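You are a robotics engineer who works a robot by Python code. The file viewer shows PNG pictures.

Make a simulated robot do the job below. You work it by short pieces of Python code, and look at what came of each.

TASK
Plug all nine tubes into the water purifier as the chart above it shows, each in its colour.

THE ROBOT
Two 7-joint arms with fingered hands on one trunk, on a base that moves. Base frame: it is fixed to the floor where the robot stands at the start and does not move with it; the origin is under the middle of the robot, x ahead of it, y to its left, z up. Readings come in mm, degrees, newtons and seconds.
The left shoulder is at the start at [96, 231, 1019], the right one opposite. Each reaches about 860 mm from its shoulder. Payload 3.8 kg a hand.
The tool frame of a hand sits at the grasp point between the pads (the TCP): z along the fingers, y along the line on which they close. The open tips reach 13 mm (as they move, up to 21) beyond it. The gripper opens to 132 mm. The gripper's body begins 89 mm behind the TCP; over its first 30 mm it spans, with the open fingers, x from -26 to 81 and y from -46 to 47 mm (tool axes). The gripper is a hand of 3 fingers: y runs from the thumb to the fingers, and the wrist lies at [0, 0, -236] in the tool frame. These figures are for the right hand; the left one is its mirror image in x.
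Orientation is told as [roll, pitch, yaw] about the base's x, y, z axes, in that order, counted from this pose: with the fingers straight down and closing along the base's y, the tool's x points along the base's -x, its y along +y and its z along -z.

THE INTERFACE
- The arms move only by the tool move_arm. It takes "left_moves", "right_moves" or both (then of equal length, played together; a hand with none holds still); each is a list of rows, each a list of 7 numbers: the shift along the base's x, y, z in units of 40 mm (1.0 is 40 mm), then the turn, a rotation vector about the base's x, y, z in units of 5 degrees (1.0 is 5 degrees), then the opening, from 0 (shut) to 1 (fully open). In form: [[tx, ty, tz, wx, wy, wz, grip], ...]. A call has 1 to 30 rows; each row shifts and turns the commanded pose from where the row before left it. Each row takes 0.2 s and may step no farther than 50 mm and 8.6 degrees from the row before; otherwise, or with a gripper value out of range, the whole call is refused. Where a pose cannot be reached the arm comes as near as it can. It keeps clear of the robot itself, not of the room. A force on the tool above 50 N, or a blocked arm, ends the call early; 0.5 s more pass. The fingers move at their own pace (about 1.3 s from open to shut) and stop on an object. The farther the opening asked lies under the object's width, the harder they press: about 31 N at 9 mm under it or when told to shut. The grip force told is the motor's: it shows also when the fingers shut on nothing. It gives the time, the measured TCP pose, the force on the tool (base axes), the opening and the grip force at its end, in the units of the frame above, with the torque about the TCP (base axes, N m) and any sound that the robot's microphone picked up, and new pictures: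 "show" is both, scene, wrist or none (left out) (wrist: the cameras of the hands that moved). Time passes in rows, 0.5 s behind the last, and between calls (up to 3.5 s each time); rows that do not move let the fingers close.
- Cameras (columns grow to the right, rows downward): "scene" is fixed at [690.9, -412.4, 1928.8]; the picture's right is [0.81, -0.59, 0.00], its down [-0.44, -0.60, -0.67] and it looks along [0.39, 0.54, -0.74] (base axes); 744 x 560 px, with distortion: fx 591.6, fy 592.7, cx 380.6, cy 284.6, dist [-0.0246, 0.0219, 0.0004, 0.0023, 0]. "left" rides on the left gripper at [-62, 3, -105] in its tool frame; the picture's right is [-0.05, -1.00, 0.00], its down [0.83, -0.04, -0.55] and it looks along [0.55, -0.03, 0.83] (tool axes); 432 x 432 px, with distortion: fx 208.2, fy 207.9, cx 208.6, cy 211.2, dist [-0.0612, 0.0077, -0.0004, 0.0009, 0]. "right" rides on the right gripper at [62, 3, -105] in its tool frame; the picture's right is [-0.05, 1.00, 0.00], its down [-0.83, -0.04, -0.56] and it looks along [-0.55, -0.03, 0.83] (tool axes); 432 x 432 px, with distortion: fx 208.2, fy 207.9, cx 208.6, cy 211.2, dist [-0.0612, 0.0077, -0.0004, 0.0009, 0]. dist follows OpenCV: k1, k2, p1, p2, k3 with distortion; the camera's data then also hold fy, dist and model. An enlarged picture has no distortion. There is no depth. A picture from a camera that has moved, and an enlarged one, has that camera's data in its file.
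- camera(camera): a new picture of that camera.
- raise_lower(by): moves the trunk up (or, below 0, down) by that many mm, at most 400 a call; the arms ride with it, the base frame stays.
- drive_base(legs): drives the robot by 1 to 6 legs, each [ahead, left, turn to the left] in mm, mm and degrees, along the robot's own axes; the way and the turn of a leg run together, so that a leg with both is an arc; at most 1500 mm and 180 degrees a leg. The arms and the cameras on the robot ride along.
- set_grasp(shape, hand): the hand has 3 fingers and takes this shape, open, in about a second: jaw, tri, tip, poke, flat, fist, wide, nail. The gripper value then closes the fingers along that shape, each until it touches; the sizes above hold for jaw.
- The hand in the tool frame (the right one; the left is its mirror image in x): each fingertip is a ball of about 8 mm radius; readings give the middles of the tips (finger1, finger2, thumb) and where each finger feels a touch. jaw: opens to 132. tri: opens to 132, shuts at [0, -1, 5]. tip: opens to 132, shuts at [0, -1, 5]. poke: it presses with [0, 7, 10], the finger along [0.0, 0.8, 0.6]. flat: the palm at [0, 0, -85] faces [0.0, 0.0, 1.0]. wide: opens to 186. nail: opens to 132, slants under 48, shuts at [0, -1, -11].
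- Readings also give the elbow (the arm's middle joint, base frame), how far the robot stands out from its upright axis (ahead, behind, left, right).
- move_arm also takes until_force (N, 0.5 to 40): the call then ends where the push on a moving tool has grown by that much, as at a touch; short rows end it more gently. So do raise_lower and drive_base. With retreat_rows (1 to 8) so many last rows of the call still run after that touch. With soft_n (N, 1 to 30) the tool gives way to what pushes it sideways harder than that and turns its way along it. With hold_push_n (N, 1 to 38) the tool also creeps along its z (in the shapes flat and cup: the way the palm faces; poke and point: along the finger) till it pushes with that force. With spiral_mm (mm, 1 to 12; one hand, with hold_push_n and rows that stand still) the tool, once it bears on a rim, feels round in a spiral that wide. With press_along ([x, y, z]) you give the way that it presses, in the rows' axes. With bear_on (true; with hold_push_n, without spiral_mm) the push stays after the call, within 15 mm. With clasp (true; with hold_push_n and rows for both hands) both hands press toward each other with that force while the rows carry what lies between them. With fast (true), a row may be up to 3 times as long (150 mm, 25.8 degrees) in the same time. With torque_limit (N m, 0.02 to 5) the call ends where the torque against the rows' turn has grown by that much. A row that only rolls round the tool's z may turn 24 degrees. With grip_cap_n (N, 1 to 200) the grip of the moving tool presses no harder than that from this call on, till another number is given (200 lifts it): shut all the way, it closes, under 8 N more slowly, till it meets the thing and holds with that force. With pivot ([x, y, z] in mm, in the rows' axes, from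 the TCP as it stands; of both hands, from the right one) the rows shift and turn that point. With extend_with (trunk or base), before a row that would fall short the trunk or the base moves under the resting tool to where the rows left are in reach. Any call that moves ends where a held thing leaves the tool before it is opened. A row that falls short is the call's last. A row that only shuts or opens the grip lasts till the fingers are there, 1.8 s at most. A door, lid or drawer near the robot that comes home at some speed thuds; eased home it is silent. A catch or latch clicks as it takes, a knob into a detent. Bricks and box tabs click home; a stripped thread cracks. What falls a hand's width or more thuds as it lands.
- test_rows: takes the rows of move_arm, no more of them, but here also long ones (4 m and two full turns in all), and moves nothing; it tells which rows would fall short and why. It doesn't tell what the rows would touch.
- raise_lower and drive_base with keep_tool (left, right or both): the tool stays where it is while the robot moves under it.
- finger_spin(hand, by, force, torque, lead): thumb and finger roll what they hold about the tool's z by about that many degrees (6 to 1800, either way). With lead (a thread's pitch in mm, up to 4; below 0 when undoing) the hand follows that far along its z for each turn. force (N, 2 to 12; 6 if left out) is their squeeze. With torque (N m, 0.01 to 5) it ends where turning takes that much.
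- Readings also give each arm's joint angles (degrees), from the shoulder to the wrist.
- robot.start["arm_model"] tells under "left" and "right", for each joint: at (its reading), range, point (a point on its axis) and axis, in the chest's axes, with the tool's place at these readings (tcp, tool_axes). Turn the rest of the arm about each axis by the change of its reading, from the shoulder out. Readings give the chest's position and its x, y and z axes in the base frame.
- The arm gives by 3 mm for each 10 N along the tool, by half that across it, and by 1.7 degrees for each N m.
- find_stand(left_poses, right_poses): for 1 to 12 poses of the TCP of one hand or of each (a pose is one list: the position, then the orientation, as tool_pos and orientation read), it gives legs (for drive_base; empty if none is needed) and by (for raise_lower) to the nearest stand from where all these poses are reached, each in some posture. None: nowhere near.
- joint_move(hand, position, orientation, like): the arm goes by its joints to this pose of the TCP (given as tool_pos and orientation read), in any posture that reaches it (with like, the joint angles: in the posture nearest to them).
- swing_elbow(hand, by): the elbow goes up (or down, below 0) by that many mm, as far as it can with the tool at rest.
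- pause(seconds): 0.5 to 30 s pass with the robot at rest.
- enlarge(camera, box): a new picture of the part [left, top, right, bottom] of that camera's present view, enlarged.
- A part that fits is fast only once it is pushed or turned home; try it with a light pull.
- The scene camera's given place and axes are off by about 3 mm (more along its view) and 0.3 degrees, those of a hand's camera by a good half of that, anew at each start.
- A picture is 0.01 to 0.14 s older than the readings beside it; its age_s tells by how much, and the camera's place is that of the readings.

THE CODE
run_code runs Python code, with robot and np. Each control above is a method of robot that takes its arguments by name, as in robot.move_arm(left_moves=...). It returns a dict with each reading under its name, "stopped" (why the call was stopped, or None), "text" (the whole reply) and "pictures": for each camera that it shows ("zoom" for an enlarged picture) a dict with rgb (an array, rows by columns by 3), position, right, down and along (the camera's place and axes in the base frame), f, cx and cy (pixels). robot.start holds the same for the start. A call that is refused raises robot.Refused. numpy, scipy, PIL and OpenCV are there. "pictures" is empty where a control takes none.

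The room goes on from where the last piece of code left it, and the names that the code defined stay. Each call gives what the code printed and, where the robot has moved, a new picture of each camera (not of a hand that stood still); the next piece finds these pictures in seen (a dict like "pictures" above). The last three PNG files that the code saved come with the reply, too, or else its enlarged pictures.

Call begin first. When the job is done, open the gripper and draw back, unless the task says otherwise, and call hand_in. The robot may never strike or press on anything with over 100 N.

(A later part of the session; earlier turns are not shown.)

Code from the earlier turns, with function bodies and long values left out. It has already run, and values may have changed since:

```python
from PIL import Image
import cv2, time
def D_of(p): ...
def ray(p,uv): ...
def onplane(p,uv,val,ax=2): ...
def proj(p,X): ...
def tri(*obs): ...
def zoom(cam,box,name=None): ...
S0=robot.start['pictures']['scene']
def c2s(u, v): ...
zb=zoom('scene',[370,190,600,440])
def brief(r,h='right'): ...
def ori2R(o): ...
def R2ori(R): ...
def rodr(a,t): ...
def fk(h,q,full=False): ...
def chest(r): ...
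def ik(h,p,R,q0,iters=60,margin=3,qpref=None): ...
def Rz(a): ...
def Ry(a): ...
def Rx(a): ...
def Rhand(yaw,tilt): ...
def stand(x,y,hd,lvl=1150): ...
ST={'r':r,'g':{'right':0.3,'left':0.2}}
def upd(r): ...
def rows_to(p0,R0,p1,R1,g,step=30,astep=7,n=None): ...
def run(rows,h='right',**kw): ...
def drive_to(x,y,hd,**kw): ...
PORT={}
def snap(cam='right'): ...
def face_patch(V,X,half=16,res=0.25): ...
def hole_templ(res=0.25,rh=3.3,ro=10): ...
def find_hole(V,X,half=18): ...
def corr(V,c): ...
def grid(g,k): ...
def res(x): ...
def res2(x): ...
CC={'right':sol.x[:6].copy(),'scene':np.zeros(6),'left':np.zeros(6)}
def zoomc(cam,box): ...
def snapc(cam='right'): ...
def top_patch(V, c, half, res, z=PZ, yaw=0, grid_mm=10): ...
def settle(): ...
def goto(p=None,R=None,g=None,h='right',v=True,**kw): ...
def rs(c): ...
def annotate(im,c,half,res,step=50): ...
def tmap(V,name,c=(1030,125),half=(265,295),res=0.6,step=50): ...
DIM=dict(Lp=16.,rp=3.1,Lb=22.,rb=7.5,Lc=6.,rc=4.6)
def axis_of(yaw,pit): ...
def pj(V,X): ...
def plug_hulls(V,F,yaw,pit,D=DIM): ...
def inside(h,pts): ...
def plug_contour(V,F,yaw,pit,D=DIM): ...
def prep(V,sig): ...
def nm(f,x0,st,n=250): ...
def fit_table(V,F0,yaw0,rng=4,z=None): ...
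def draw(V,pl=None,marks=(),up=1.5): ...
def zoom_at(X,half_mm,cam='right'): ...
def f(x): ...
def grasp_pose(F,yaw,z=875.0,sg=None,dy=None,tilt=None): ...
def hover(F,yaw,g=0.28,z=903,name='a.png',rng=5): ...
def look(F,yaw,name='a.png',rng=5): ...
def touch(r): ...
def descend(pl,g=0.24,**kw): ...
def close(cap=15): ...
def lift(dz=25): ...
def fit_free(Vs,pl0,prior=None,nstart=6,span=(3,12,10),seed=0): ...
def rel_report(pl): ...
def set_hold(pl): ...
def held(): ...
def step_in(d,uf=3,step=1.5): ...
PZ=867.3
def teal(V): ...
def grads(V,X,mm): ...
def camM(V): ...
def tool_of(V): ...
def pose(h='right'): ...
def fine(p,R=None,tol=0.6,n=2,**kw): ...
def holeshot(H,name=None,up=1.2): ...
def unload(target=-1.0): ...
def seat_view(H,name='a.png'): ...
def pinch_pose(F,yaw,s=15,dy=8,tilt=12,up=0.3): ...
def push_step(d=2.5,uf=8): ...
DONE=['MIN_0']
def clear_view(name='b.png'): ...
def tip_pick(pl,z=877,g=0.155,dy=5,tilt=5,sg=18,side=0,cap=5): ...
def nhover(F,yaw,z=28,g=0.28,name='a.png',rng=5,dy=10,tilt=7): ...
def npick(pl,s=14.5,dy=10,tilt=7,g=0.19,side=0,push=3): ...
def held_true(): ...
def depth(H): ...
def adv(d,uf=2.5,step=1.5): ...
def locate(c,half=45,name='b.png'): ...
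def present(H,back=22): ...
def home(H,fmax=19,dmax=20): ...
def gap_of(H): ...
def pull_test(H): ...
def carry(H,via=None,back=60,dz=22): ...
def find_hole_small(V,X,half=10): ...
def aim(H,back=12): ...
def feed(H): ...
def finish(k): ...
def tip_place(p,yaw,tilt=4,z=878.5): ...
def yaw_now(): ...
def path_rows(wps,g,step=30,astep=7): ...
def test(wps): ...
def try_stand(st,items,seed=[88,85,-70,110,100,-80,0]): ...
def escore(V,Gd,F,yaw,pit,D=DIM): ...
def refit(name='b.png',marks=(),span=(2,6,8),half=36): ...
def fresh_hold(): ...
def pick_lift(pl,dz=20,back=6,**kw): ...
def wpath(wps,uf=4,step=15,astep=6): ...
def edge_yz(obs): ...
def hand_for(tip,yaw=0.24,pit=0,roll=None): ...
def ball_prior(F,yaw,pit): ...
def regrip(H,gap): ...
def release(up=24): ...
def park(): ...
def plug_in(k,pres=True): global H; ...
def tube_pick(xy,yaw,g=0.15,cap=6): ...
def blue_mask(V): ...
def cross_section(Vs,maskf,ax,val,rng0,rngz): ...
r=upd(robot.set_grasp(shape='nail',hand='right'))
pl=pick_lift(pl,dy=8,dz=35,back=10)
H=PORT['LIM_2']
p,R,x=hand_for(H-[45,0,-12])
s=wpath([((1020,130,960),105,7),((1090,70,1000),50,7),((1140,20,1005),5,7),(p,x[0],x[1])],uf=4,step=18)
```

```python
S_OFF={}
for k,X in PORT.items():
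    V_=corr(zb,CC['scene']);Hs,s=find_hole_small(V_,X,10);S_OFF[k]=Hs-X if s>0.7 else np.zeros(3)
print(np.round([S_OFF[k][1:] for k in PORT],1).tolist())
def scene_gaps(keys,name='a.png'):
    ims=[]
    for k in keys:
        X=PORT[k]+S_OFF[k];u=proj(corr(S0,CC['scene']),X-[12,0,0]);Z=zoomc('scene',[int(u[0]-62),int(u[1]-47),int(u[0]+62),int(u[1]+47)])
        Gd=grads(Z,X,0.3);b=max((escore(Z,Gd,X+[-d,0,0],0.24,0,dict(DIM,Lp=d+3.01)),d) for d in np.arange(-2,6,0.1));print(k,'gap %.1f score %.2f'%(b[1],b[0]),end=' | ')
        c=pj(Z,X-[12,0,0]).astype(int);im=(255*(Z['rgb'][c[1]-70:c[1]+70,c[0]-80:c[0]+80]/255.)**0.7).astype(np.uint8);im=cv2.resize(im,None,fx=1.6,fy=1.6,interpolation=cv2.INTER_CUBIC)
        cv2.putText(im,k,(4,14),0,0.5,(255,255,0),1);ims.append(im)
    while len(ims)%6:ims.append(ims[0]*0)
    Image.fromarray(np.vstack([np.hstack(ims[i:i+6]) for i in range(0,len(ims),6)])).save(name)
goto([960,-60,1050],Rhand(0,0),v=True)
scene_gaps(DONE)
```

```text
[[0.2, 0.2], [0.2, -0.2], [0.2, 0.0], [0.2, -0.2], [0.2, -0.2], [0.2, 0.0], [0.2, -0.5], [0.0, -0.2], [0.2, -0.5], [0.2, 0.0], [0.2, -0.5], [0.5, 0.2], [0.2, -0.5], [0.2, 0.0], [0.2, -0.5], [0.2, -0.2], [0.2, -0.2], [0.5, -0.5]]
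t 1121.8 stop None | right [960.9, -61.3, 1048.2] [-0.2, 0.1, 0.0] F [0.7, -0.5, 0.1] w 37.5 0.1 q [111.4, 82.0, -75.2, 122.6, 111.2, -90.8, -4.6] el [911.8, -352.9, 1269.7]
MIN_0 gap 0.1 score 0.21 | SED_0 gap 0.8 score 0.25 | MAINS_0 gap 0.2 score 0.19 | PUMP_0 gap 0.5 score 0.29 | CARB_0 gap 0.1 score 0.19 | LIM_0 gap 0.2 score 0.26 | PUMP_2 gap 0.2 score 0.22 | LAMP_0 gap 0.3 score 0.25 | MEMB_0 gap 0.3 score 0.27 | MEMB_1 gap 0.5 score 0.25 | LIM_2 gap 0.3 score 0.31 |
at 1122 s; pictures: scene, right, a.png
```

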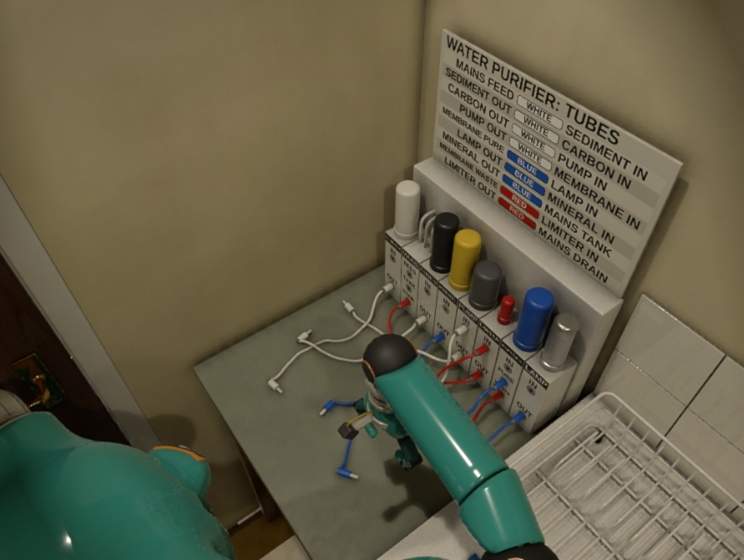

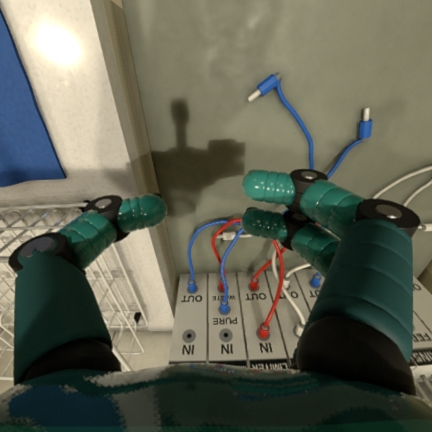

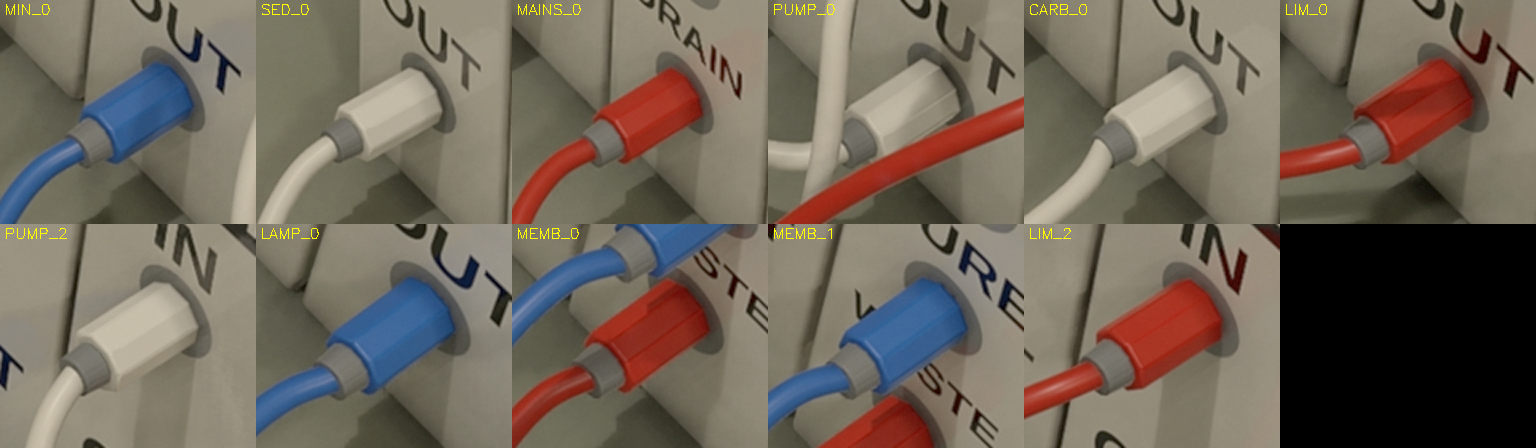

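```python
goto([980,100,1020],Rhand(-85,5),g=0.24,step=35,v=False)
goto([975,150,960],Rhand(-158,7),step=30,v=True)
pl=nhover([960,149],-168,g=0.24,dy=10,rng=6)
pl=pick_lift(pl,dy=10,s=13,g=0.22,dz=35,back=10)
```

```text
t 1128.4 stop None | right [973.0, 149.0, 960.0] [0.3, -7.1, -158.1] F [0.4, -0.4, -0.2] w 31.2 0.1 q [117.9, 40.0, -94.6, 87.5, 114.9, -79.0, 154.4] el [960.3, -126.6, 1256.7]
t 1129.9 stop None | right [979.7, 153.9, 882.0] [0.0, -6.8, -158.0] F [-0.1, -0.5, -1.1] w 31.2 0.0 q [111.6, 36.2, -98.3, 85.2, 109.7, -72.0, 154.1] el [967.2, -114.6, 1218.3]
plug [957.28 147.31 867.3 ] -165.3 score 0.315
plug [957.56 148.49 867.3 ] -165.4 score 0.3
down z 864.0 (want 857.4) [-0.05, -0.56, 1.74] []
TOO HIGH
at 1134 s; pictures: scene, right, a.png
```

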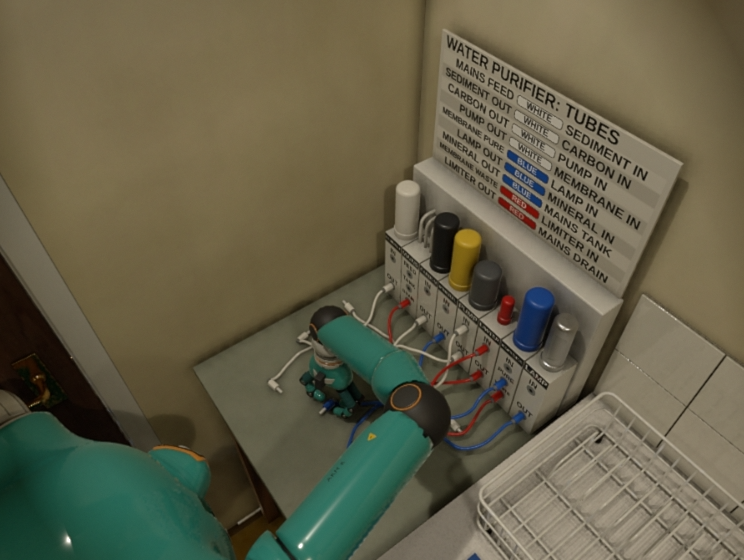

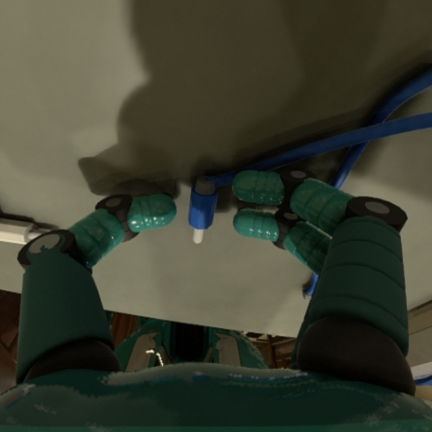

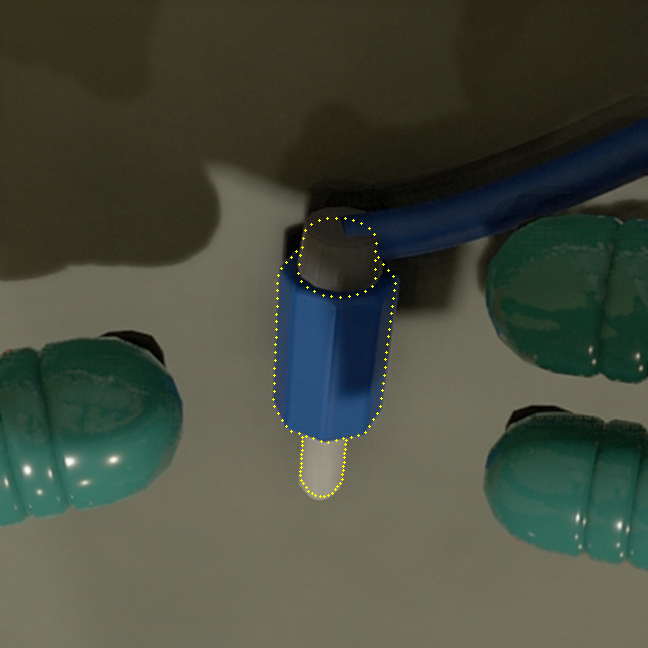

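```python
def turn_to(p,yaw_from,yaw_to,tilt,g=None,step=30):
    n=int(np.ceil(abs(yaw_to-yaw_from)/80))or 1;p0=pose()[0]
    rows=path_rows([(p0+(np.array(p)-p0)*(i+1)/n,Rhand(yaw_from+(yaw_to-yaw_from)*(i+1)/n,tilt)) for i in range(n)],ST['g']['right'] if g is None else g,step,7.5)
    run(rows);r=settle()
    if np.linalg.norm(pose()[0]-p)>6:brief(r)
def unfold(pl,hyaw,dyaw,shift=(0,0),s=11,g=0.19):
    # hand stands over the plug at yaw hyaw; grip lightly, turn by dyaw about the tube's root, shift, let go
    R=Rhand(hyaw,1.5);c=pl[0]-s*axis_of(pl[1],0);p=np.array([c[0],c[1],872.])
    goto(p+[0,0,10],R,g=g,v=False);pl=look(pl[0],pl[1],None,rng=3);pc,Rc=tool_of(ST['Z'])
    c=pl[0]-s*axis_of(pl[1],0);run(rows_to(pc,Rc,[c[0],c[1],872.],R,g));settle()
    r=run([[0,0,-2/40,0,0,0,g]]*10,until_force=2.5);r=settle();z0=pose()[0][2];print('down z %.1f'%z0,touch(r))
    if z0>865:print('TOO HIGH');return None
    run([[0,0,0,0,0,0,0]]*6,grip_cap_n=5);r=settle();print('w',r['right_gripper_width'],touch(r))
    piv=pl[0]-23*axis_of(pl[1],0);p0=pose()[0]+[0,0,9];goto(p0,step=4,v=False);sh=np.array([shift[0],shift[1],0.])
    n=max(1,int(abs(dyaw)//15));wps=[(piv+Rz(dyaw*(i+1)/n)@(p0-piv)+sh*(i+1)/n,Rhand(hyaw+dyaw*(i+1)/n,1.5)) for i in range(n)]
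    run(path_rows(wps,0,12,6));settle();r=run([[0,0,-2/40,0,0,0,0]]*5,until_force=2.0);settle()
    run([[0,0,0,0,0,0,0.2]]*2);settle();goto(pose()[0]+[0,0,30],step=6,v=False)
    F=piv+sh+23*axis_of(pl[1]+dyaw,0);return look(F,pl[1]+dyaw,'a.png',rng=6)
pl=ST['pl']
goto(pose()[0]+[0,0,60],step=8,v=False)
turn_to([968,150,925],-155,15,1.5)
pl=unfold(pl,15,-62,shift=(-4,4))
```

```text
plug [959.92 148.37 867.3 ] -165.2 score 0.445
down z 857.9 []
w 10.4 ['right_touch: [[11.1, 6.7, -9.7], [-9.3, 7.8, -10.4], [-0.8, -7.0, -11.3]]']
plug [963.87 170.64 867.3 ] -226.8 score 0.439
at 1160 s; pictures: scene, right, a.png
```

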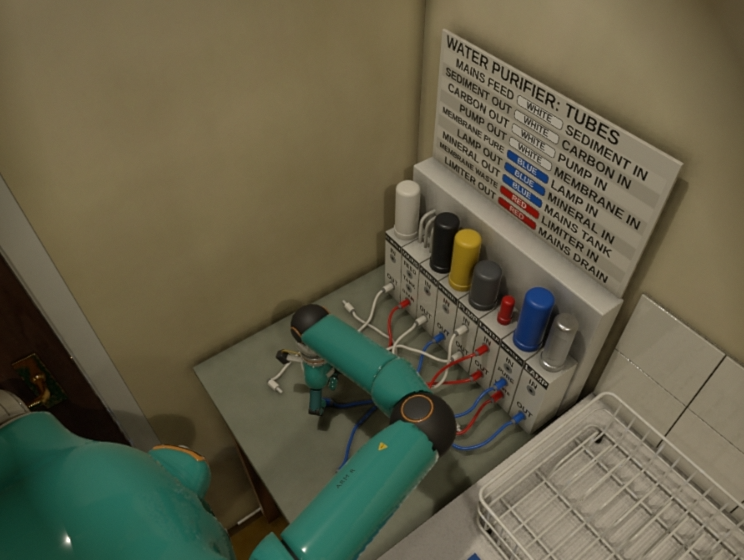

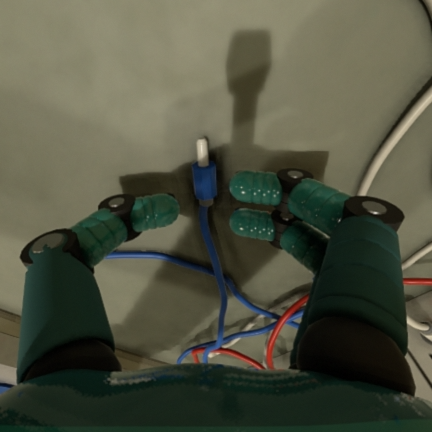

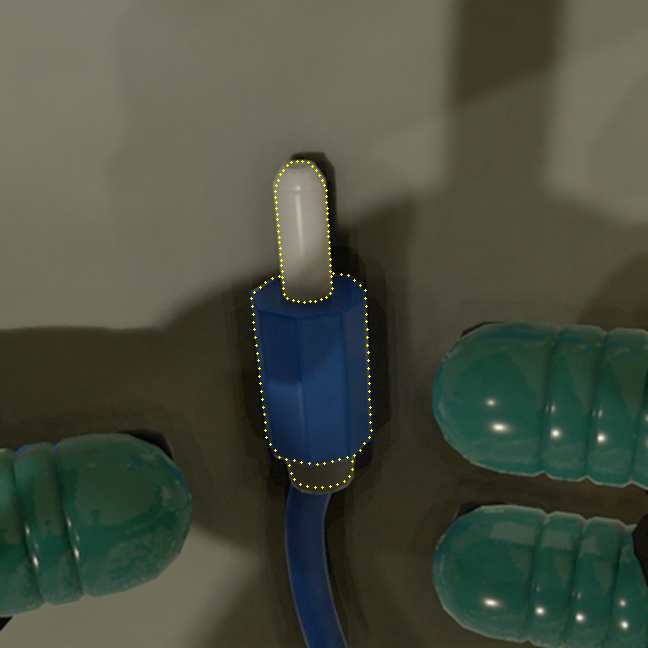

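```python
goto(pose()[0]+[0,0,35],v=False)
turn_to([975,158,925],-47,141,7,g=0.24)
pl=nhover([964,170.6],133,g=0.24,dy=8,rng=4,name=None)
pl=pick_lift(pl,dy=8,s=13.5,dz=35,back=10)
if pl is not None:
    H=PORT['LAMP_2'];p,R,x=hand_for(H-[45,0,-12]);print(p,x)
    s=wpath([((1005,115,985),105,7),((1050,20,1030),55,7),((1115,-70,1020),15,7),(p,x[0],x[1])],uf=4,step=18)
    if not s:plug_in('LAMP_2')
```

```text
t 1168.9 stop None | right [975.9, 156.4, 881.8] [-0.1, -6.8, 141.3] F [0.5, 1.1, -0.2] w 30.0 0.2 q [99.1, 40.8, -81.5, 92.0, 95.5, -76.3, -140.5] el [978.2, -156.7, 1166.2]
plug [961.23 173.73 867.3 ] 133.8 score 0.33
plug [960.1  172.67 867.3 ] 133.8 score 0.328
down z 860.0 (want 857.4) [0.29, -0.33, 2.62] ['right_touch: [[16.6, 14.6, -2.8], -, -]']
w 6.3 21.9 [[12.7, 6.2, -12.2], [-11.4, 11.0, -12.2], [-0.2, -16.0, -11.8]] ['right_touch: [[10.9, 3.0, -8.4], [-12.0, 5.2, -10.5], [0.8, -9.2, -10.7]]']
held [969.16 165.44 902.13] yaw 145.6 pitch 0.8 score 0.276 rel yaw 3.9 moved [ 0.33 -0.36  1.01]
   rear s 29.2 left 9.8 up -1.1  r 9.9
   front s 6.0 left 12.4 up 1.8  r 12.5
   thumb s 19.7 left -12.3 up 2.2  r 12.5
[1176.52 -102.95  993.75] [-3.65  5.98]
t 1196.7 stop None | right [1177.1, -105.5, 993.6] [0.2, -6.2, -3.5] F [-0.7, 0.3, 0.0] w 4.3 15.7 q [103.9, 72.8, -83.9, 82.2, 98.3, -83.2, -35.1] el [941.3, -317.6, 1236.8]
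[0.02, -0.17, 0.18]
t 1198.3 stop None | right [1196.8, -101.1, 980.9] [-0.1, -5.9, -3.5] F [-0.1, -0.6, -0.1] w 4.3 15.6 q [102.6, 68.9, -84.0, 75.3, 97.8, -82.8, -38.4] el [950.7, -300.4, 1230.7]
held [1215.36 -104.42  990.62] yaw -0.8 pitch -0.2 score 0.244 rel yaw 2.8 moved [ 0.15 -0.35 -0.26]
   rear s 29.8 left 8.8 up -0.9  r 8.8
   front s 6.4 left 12.6 up 2.1  r 12.8
   thumb s 19.7 left -12.4 up 2.5  r 12.6
hand [1209.29 -103.89  982.3 ] yaw,tilt [-2.58  5.98] hole seen off [ 0.   -0.75  0.5 ] 0.89 rest [ 0.74  0.15 -0.33]
 free [8 0 0] depth -4.7 F [-0.15, -0.36, -0.26] Tz -0.01 w 4.3 []
 free [6 0 0] depth 1.0 F [-0.4, 0.02, -0.35] Tz 0.04 w 4.3 []
 free [3 0 0] depth 3.2 F [-2.97, 0.74, 0.58] Tz 0.02 w 3.8 []
 free [0.  0.5 0.4] depth 3.9 F [-2.42, -0.42, -0.19] Tz 0.01 w 3.7 []
 free [3 0 0] depth 7.7 F [-3.01, 0.16, 0.45] Tz 0.03 w 4.1 []
 free [2.5 0.  0. ] depth 8.7 F [-4.06, 0.05, 0.13] Tz -0.02 w 3.9 []
 free [2.5 0.  0. ] depth 10.4 F [-6.93, -0.28, -0.56] Tz -0.03 w 3.9 []
 free [2.5 0.  0. ] depth 10.7 F [-9.68, 0.1, -0.14] Tz 0.0 w 3.9 []
 free [2.5 0.  0. ] depth 14.4 F [-9.26, -0.35, -0.38] Tz -0.01 w 3.9 ['heard: snap']
 free [2 0 0] depth 13.7 F [-11.44, -1.37, 0.81] Tz 0.01 w 3.9 []
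unloaded [-1.45, -0.39, -0.67]
 stop [-3  0  0] depth 13.4 F [1.17, 0.16, 0.5] Tz 0.04 w 3.8 []
gap 1.8 (score 0.20, ring 0.75)
DONE ['MIN_0', 'SED_0', 'MAINS_0', 'PUMP_0', 'CARB_0', 'LIM_0', 'PUMP_2', 'LAMP_0', 'MEMB_0', 'MEMB_1', 'LIM_2', 'LAMP_2']
at 1225 s; pictures: scene, right, a.png, b.png
```

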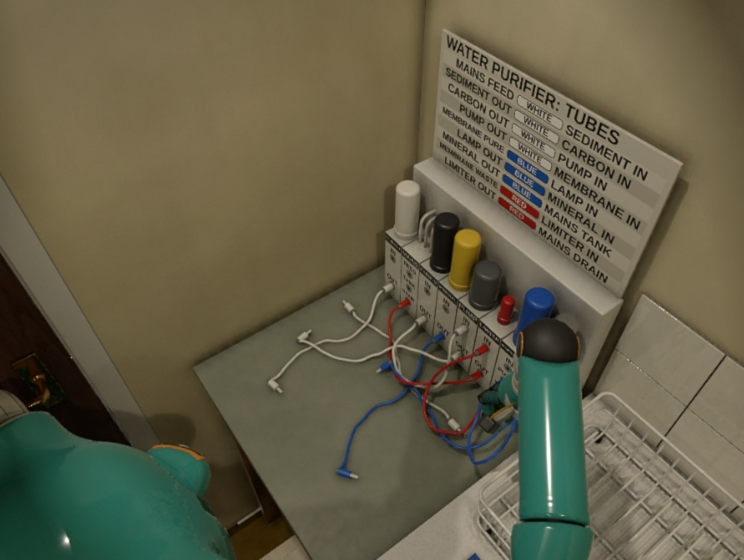

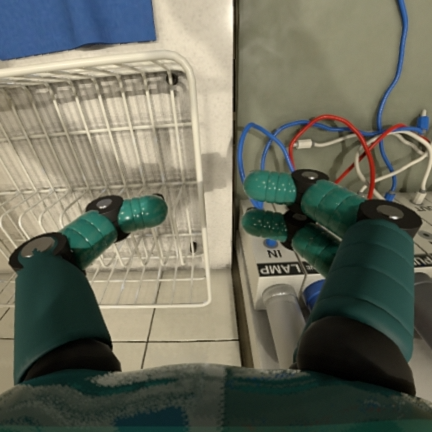

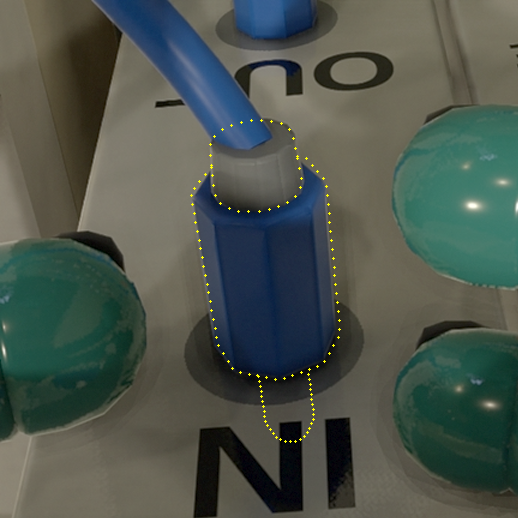

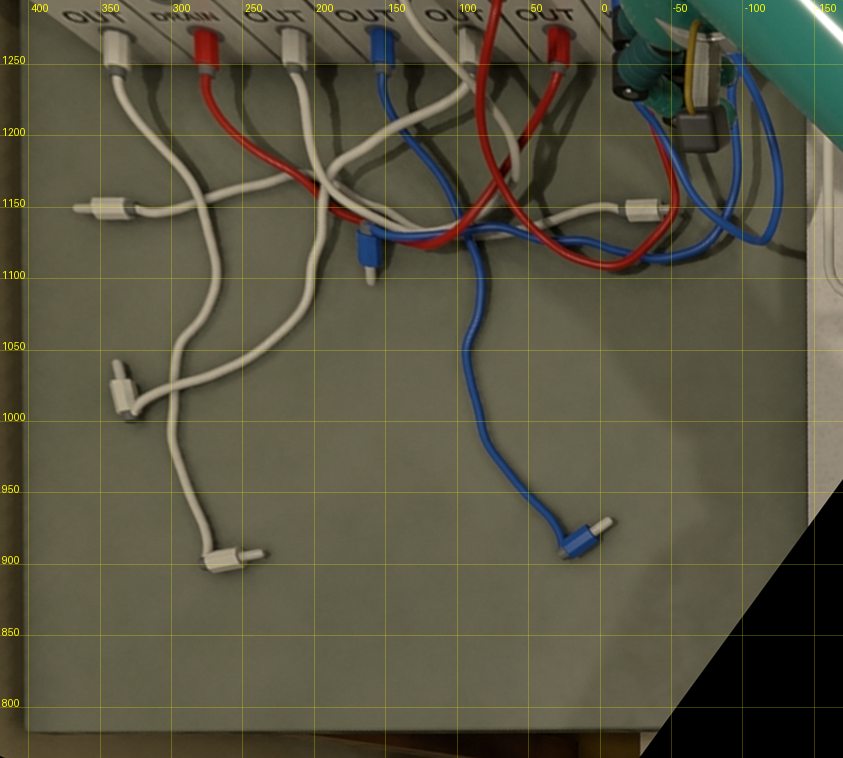

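```python
goto([1050,50,1100],Rhand(0,0),step=40,v=False)
r=upd(robot.set_grasp(shape='tip',hand='right'));goto(g=0.3,v=False)
Zs=zoom_at([1120,162,872],60,'scene')
goto([1085,162,930],Rhand(0,0),g=0.3,v=True)
Zw=zoom_at([1118,162,872],50)
plA,s,c=fit_free([Zw,Zs],(np.array([1109,160,868.]),180,-15),span=(4,10,12),nstart=10);print(plA,s,c)
Image.fromarray(draw(Zw,plA)).save('a.png');Image.fromarray(draw(Zs,plA,up=1)).save('b.png')
```

```text
t 1234.0 stop None | right [1087.2, 160.6, 927.9] [0.0, -0.2, 0.1] F [-0.8, -0.6, 0.4] w 38.3 0.0 q [107.3, 34.9, -86.4, 66.1, 100.7, -82.0, -17.7] el [967.7, -112.1, 1203.9]
(array([1109.11,  158.04,  872.74]), np.float64(159.0862458629653), np.float64(-38.16593247086696)) 0.3595091067596584 [array([1115. ,  155.8,  877.7,  159.1,  -38.2]), array([1115. ,  155.8,  877.7,  159.1,  -38.1]), array([1115. ,  155.8,  877.7,  159.1,  -38.1])]
at 1234 s; pictures: scene, right, a.png, b.png
```

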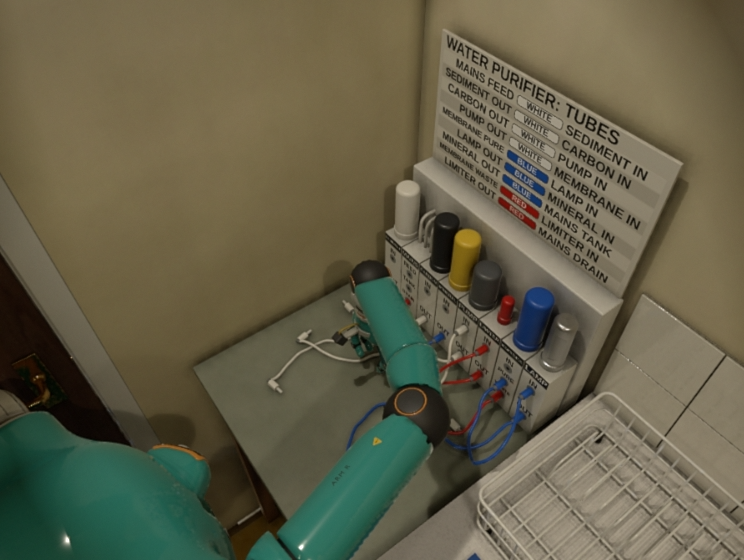

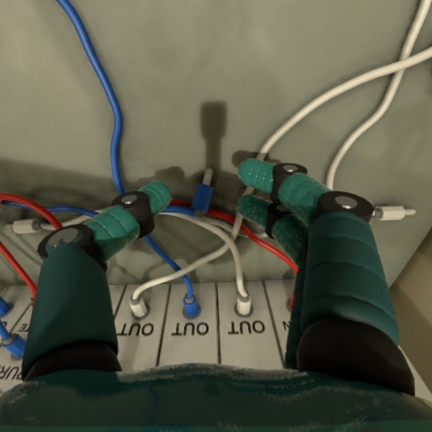

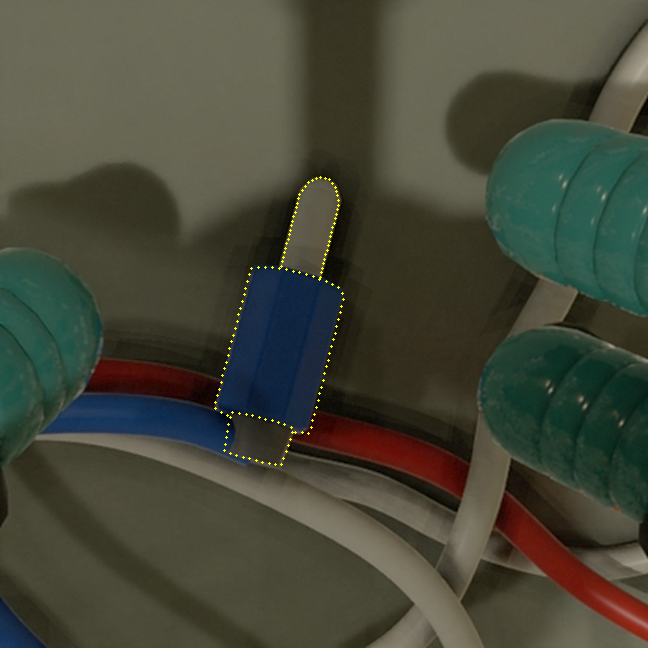

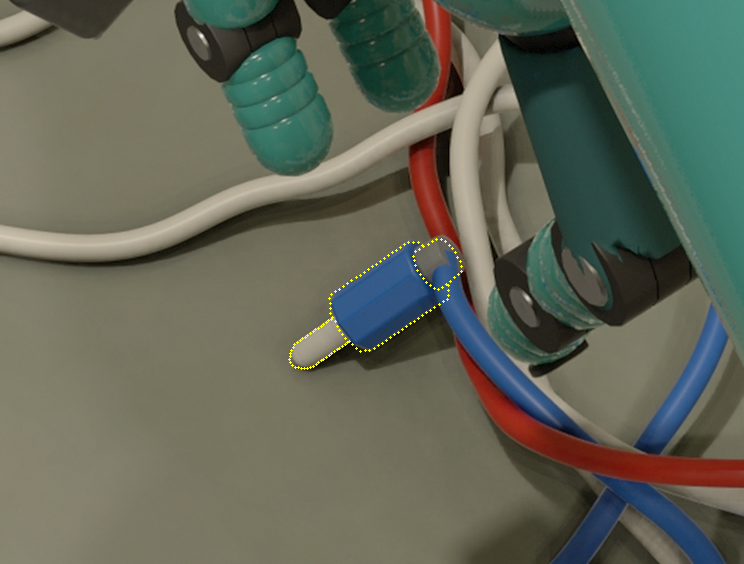

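```python
c=plA[0]-8*axis_of(plA[1],plA[2]);R=Rhand(plA[1]-180,36);p=c-R@[0,0,5.0]
goto(p+R@[0,0,-35],R,g=0.2,step=12,astep=5,v=False)
goto(p+R@[0,0,-15],R,v=False);fine(p+R@[0,0,-15],R,tol=1,n=1)
r=goto(p,R,step=2,until_force=2.5);print(p)
im1=draw(zoom_at(c,45),up=1.2)
run([[0,0,0,0,0,0,0]]*6,grip_cap_n=6);r=settle();print(r['right_gripper_width'],r['right_fingertips'],touch(r))
r=goto(p+[-15,5,12],step=4,until_force=3);print(touch(r))
Image.fromarray(np.hstack([im1,draw(zoom_at(c+[-15,5,12],45),up=1.2)])).save('a.png')
```

```text
t 1240.4 stop None | right [1111.6, 155.7, 882.2] [0.0, -36.4, -20.8] F [-0.5, 0.2, 0.3] w 25.3 0.1 q [111.1, 26.1, -103.4, 78.5, 70.5, -80.3, 32.2] el [955.2, -62.8, 1199.4]
[1112.24  156.85  881.73]
9.6 [[12.6, 14.2, 4.7], [-11.7, 13.9, 5.6], [0.2, -13.3, 3.1]] ['right_touch: [[7.4, 9.2, 6.8], [-12.3, 8.6, 6.5], [-1.6, -6.4, 4.7]]']
t 1244.9 stop None | right [1097.0, 161.8, 891.2] [0.0, -36.4, -20.8] F [-0.5, -0.3, 0.9] w 9.6 5.8 q [112.2, 25.8, -102.5, 80.6, 71.3, -82.2, 33.7] el [951.9, -59.9, 1203.4]
['right_touch: [[7.5, 8.7, 6.6], [-10.6, 8.1, 4.9], [-1.1, -5.9, 5.4]]']
at 1245 s; pictures: scene, right, a.png
```

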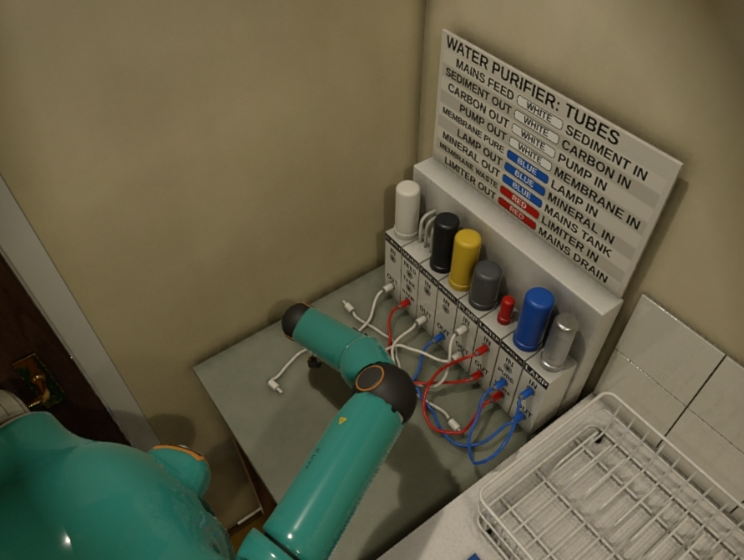

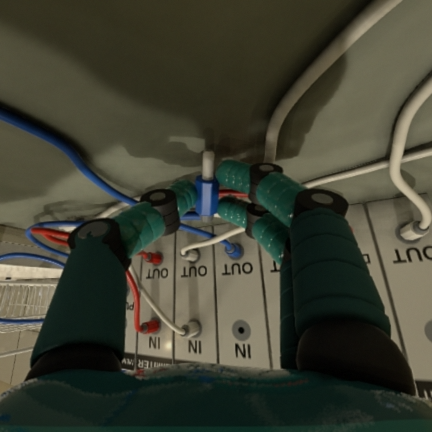

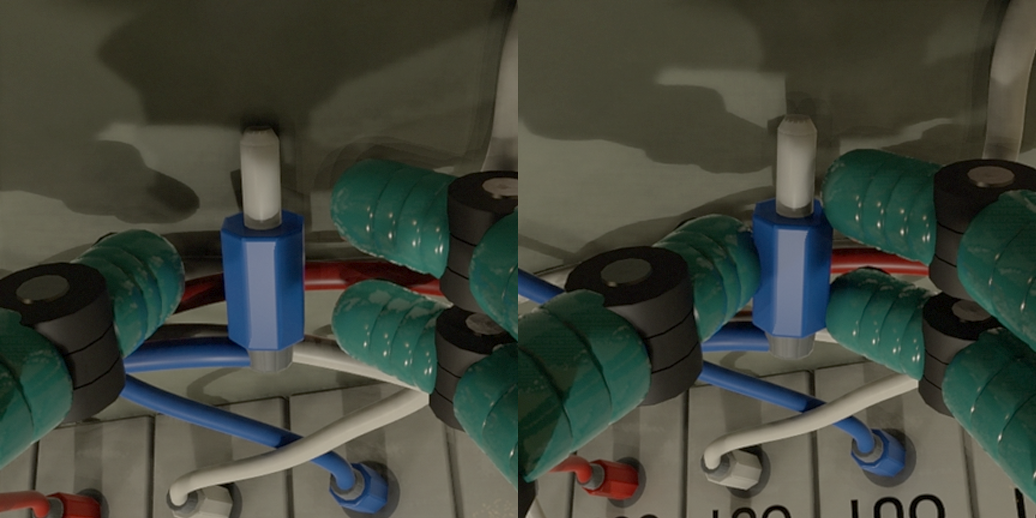

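```python
s=wpath([((1075,168,890),-35,15),((1052,168,886),-45,0)],uf=3,step=8,astep=4)
r=goto([1052,168,874],step=2,until_force=2);print(touch(r))
goto(g=0.2,v=False);goto(pose()[0]+[0,0,35],step=8,v=False)
pl=look([1045,175],135,'a.png',rng=7);locate([1065,170],70)
```

```text
t 1248.3 stop None | right [1051.9, 167.9, 885.2] [-0.2, 0.2, -44.6] F [0.4, -0.2, -0.3] w 9.8 5.9 q [103.0, 34.0, -85.9, 72.8, 96.4, -79.0, 34.0] el [969.9, -115.0, 1175.7]
[0.21, -0.02, -0.03]
t 1250.3 stop stopped in row 6 (right hand): the force on the tool changed by as much as was asked; the commanded pose now lies on the row's line, as far along as the tool got | right [1051.3, 168.5, 874.1] [-0.2, 0.1, -44.6] F [0.7, -1.0, 0.3] w 10.3 6.3 q [103.4, 33.7, -87.7, 72.8, 97.0, -77.3, 34.1] el [969.0, -110.9, 1174.7]
t 1250.8 stop stopped in row 6 (right hand): the force on the tool changed by as much as was asked; the commanded pose now lies on the row's line, as far along as the tool got | right [1051.3, 168.5, 874.1] [-0.2, 0.1, -44.6] F [-0.3, -1.3, 0.5] w 10.3 5.9 q [103.4, 33.7, -87.7, 72.8, 97.0, -77.3, 34.1] el [969.0, -110.9, 1174.7]
['right_touch: [[8.0, 9.5, 5.5], [-11.1, 8.2, 5.6], [-0.9, -7.6, 6.1]]']
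plug [1051.43  164.88  867.3 ] 148.4 score 0.152
at 1254 s; pictures: scene, right, a.png, b.png
```

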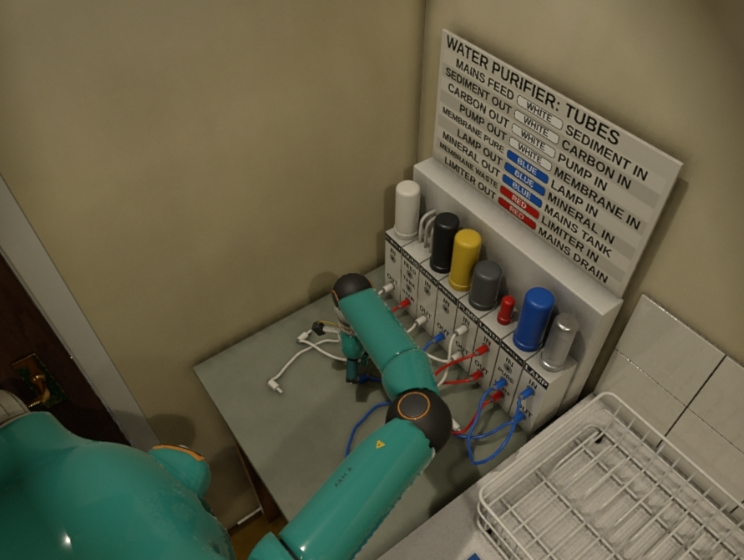

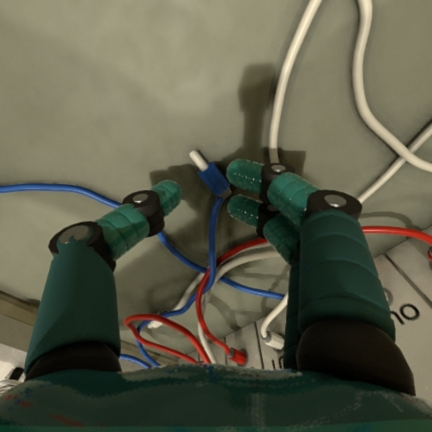

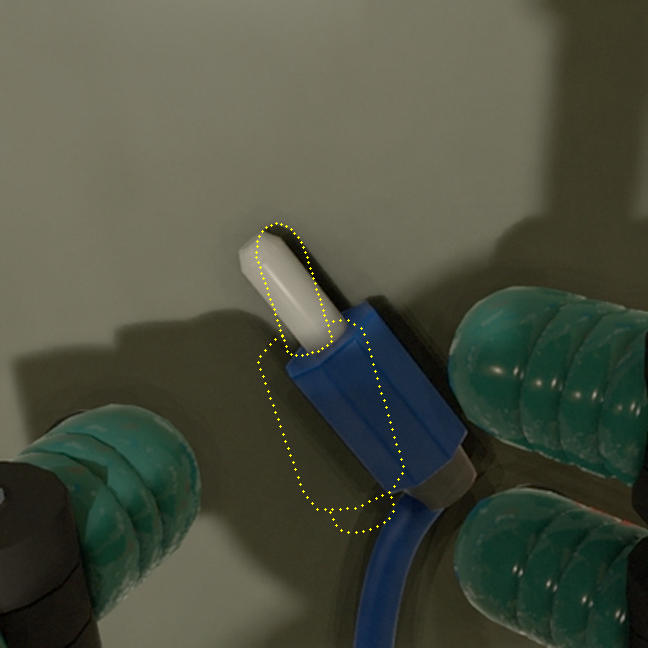

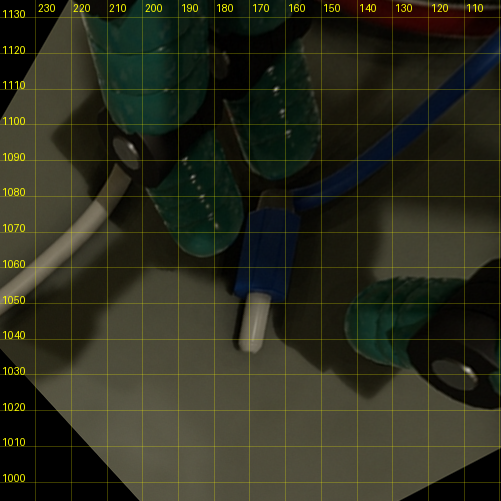

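```python
def unfold(pl,hyaw,dyaw,shift=(0,0),s=11,g=0.19,zoff=0,name='a.png'):
    R=Rhand(hyaw,1.5);c=pl[0]-s*axis_of(pl[1],0);p=np.array([c[0],c[1],872.+zoff])
    goto(p+[0,0,10],R,g=g,v=False);pl=look(pl[0],pl[1],None,rng=3);pc,Rc=tool_of(ST['Z'])
    c=pl[0]-s*axis_of(pl[1],0);run(rows_to(pc,Rc,[c[0],c[1],872.+zoff],R,g));settle()
    r=run([[0,0,-2/40,0,0,0,g]]*10,until_force=2.5);r=settle();z0=pose()[0][2];print('down z %.1f'%z0,touch(r))
    if z0>865+zoff:print('TOO HIGH');return None
    run([[0,0,0,0,0,0,0]]*6,grip_cap_n=5);r=settle();print('w',r['right_gripper_width'],touch(r))
    piv=pl[0]-23*axis_of(pl[1],0);p0=pose()[0]+[0,0,9];goto(p0,step=4,v=False);sh=np.array([shift[0],shift[1],0.])
    n=max(1,int(abs(dyaw)//15));wps=[(piv+Rz(dyaw*(i+1)/n)@(p0-piv)+sh*(i+1)/n,Rhand(hyaw+dyaw*(i+1)/n,1.5)) for i in range(n)]
    r=run(path_rows(wps,0,10,6),until_force=3);print(r['stopped'],r['right_force']);settle();r=run([[0,0,-2/40,0,0,0,0]]*5,until_force=2.0);settle()
    run([[0,0,0,0,0,0,0.2]]*2);settle();goto(pose()[0]+[0,0,30],step=6,v=False)
    F=piv+sh+23*axis_of(pl[1]+dyaw,0);return look(F,pl[1]+dyaw,name,rng=6)
pl=look([1052,167],172,None)
pl=unfold(pl,-8,-25,shift=(-40,-22),zoff=16);locate([1030,145],70)
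```

```text
plug [1052.67  167.17  867.3 ] 168.8 score 0.419
plug [1051.64  167.12  867.3 ] 170.2 score 0.431
down z 874.3 ['right_touch: [-, -, [5.5, -24.5, 14.6]]']
w 10.0 ['right_touch: [[10.8, 9.0, 5.9], [-11.2, 8.1, 6.9], [0.3, -7.4, 6.3]]']
None [-0.1, 0.2, -0.7]
plug [1013.77  158.11  867.3 ] 132.3 score 0.089
at 1273 s; pictures: scene, right, a.png, b.png
```

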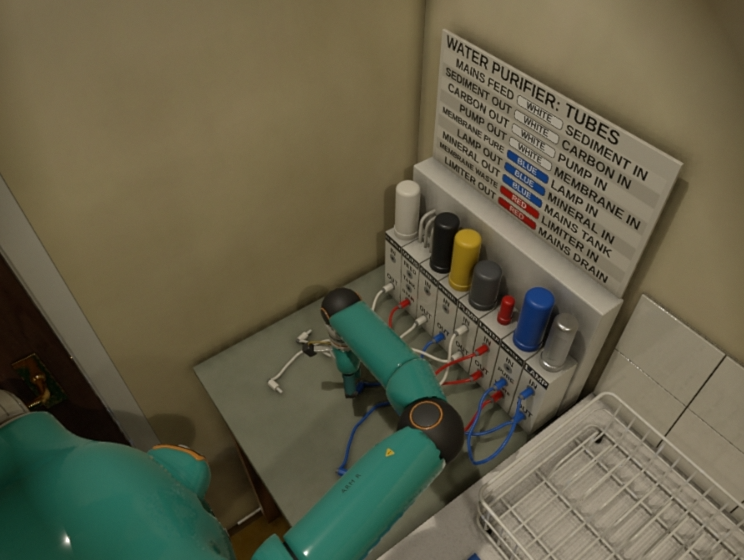

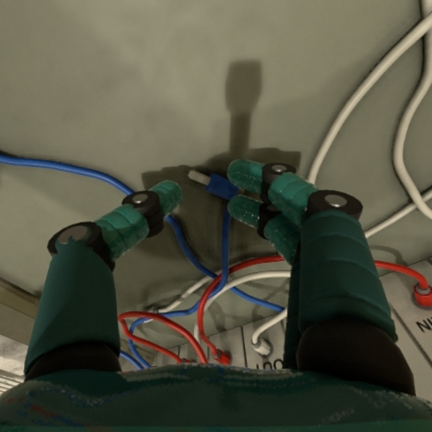

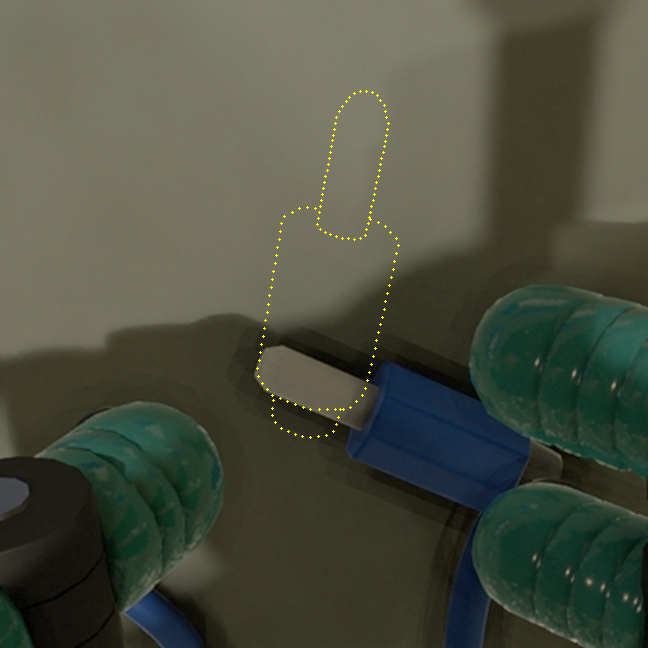

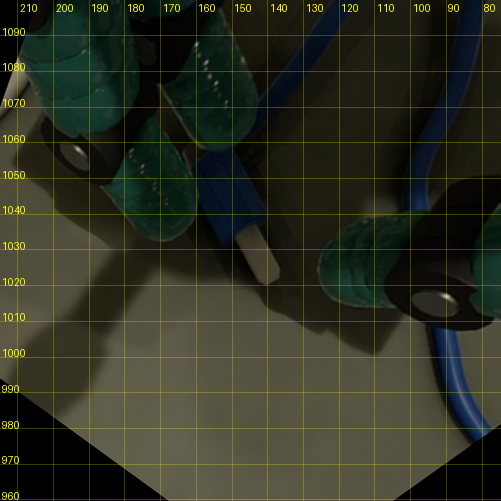

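```python
goto([1040,150,915],Rhand(32,1.5),g=0.25,v=False)
pl=look([1035,146],-148,'b.png',rng=6)
pl=unfold(pl,pl[1]+180,(140-pl[1]+180)%360-180,shift=(0,0),zoff=16)
```

```text
plug [1035.58  145.02  867.3 ] -150.9 score 0.428
plug [1035.33  146.1   867.3 ] -151.3 score 0.411
down z 875.5 ['right_touch: [[16.7, 18.8, 14.1], -, -]']
w 9.3 ['right_touch: [[11.6, 8.3, 6.9], [-9.3, 6.7, 6.2], [0.2, -7.9, 5.7]]']
None [1.0, 0.8, 0.1]
plug [1043.01  170.16  867.3 ] -196.8 score 0.291
at 1294 s; pictures: scene, right, b.png, a.png
```

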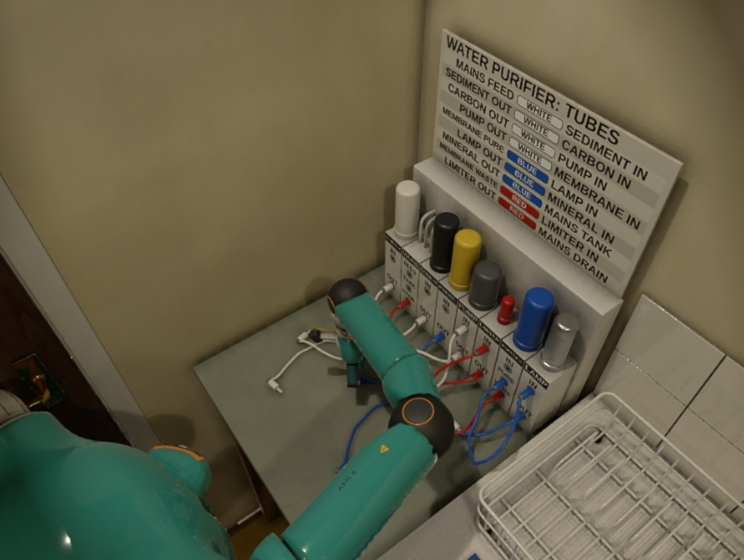

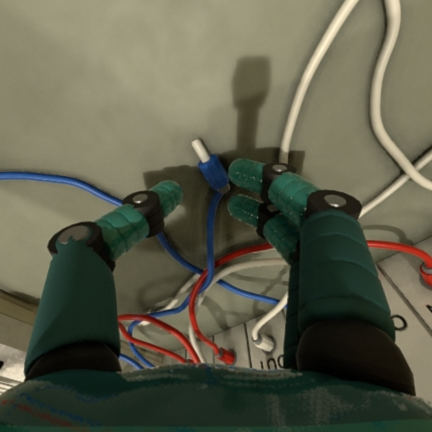

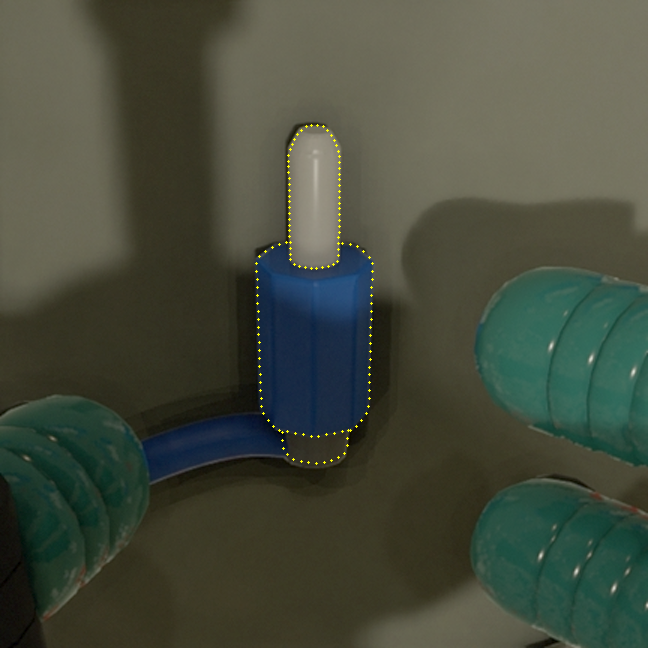

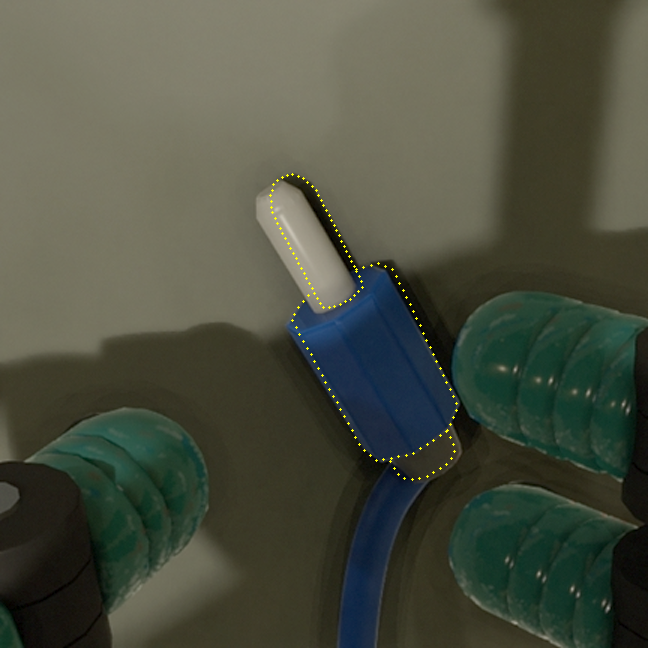

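```python
goto(pose()[0]+[-20,0,60],v=False)
r=upd(robot.set_grasp(shape='nail',hand='right'));goto(g=0.24,v=False)
turn_to([1040,165,975],-40,155,7)
pl=nhover([1043,168],166,g=0.24,dy=-10,rng=5)
pl=pick_lift(pl,dy=-10,s=12,g=0.2,dz=30,back=8)
```

```text
t 1307.5 stop None | right [1060.0, 161.7, 887.1] [0.0, -6.8, 155.8] F [-0.9, 0.1, 0.3] w 32.7 0.1 q [92.6, 33.1, -66.6, 68.3, 88.4, -89.7, -172.6] el [966.5, -125.8, 1123.4]
plug [1040.32  170.51  867.3 ] 166.8 score 0.328
plug [1040.66  169.9   867.3 ] 166.8 score 0.33
down z 865.1 (want 857.4) [0.07, 0.04, -0.03] []
TOO HIGH
at 1312 s; pictures: scene, right, a.png
```

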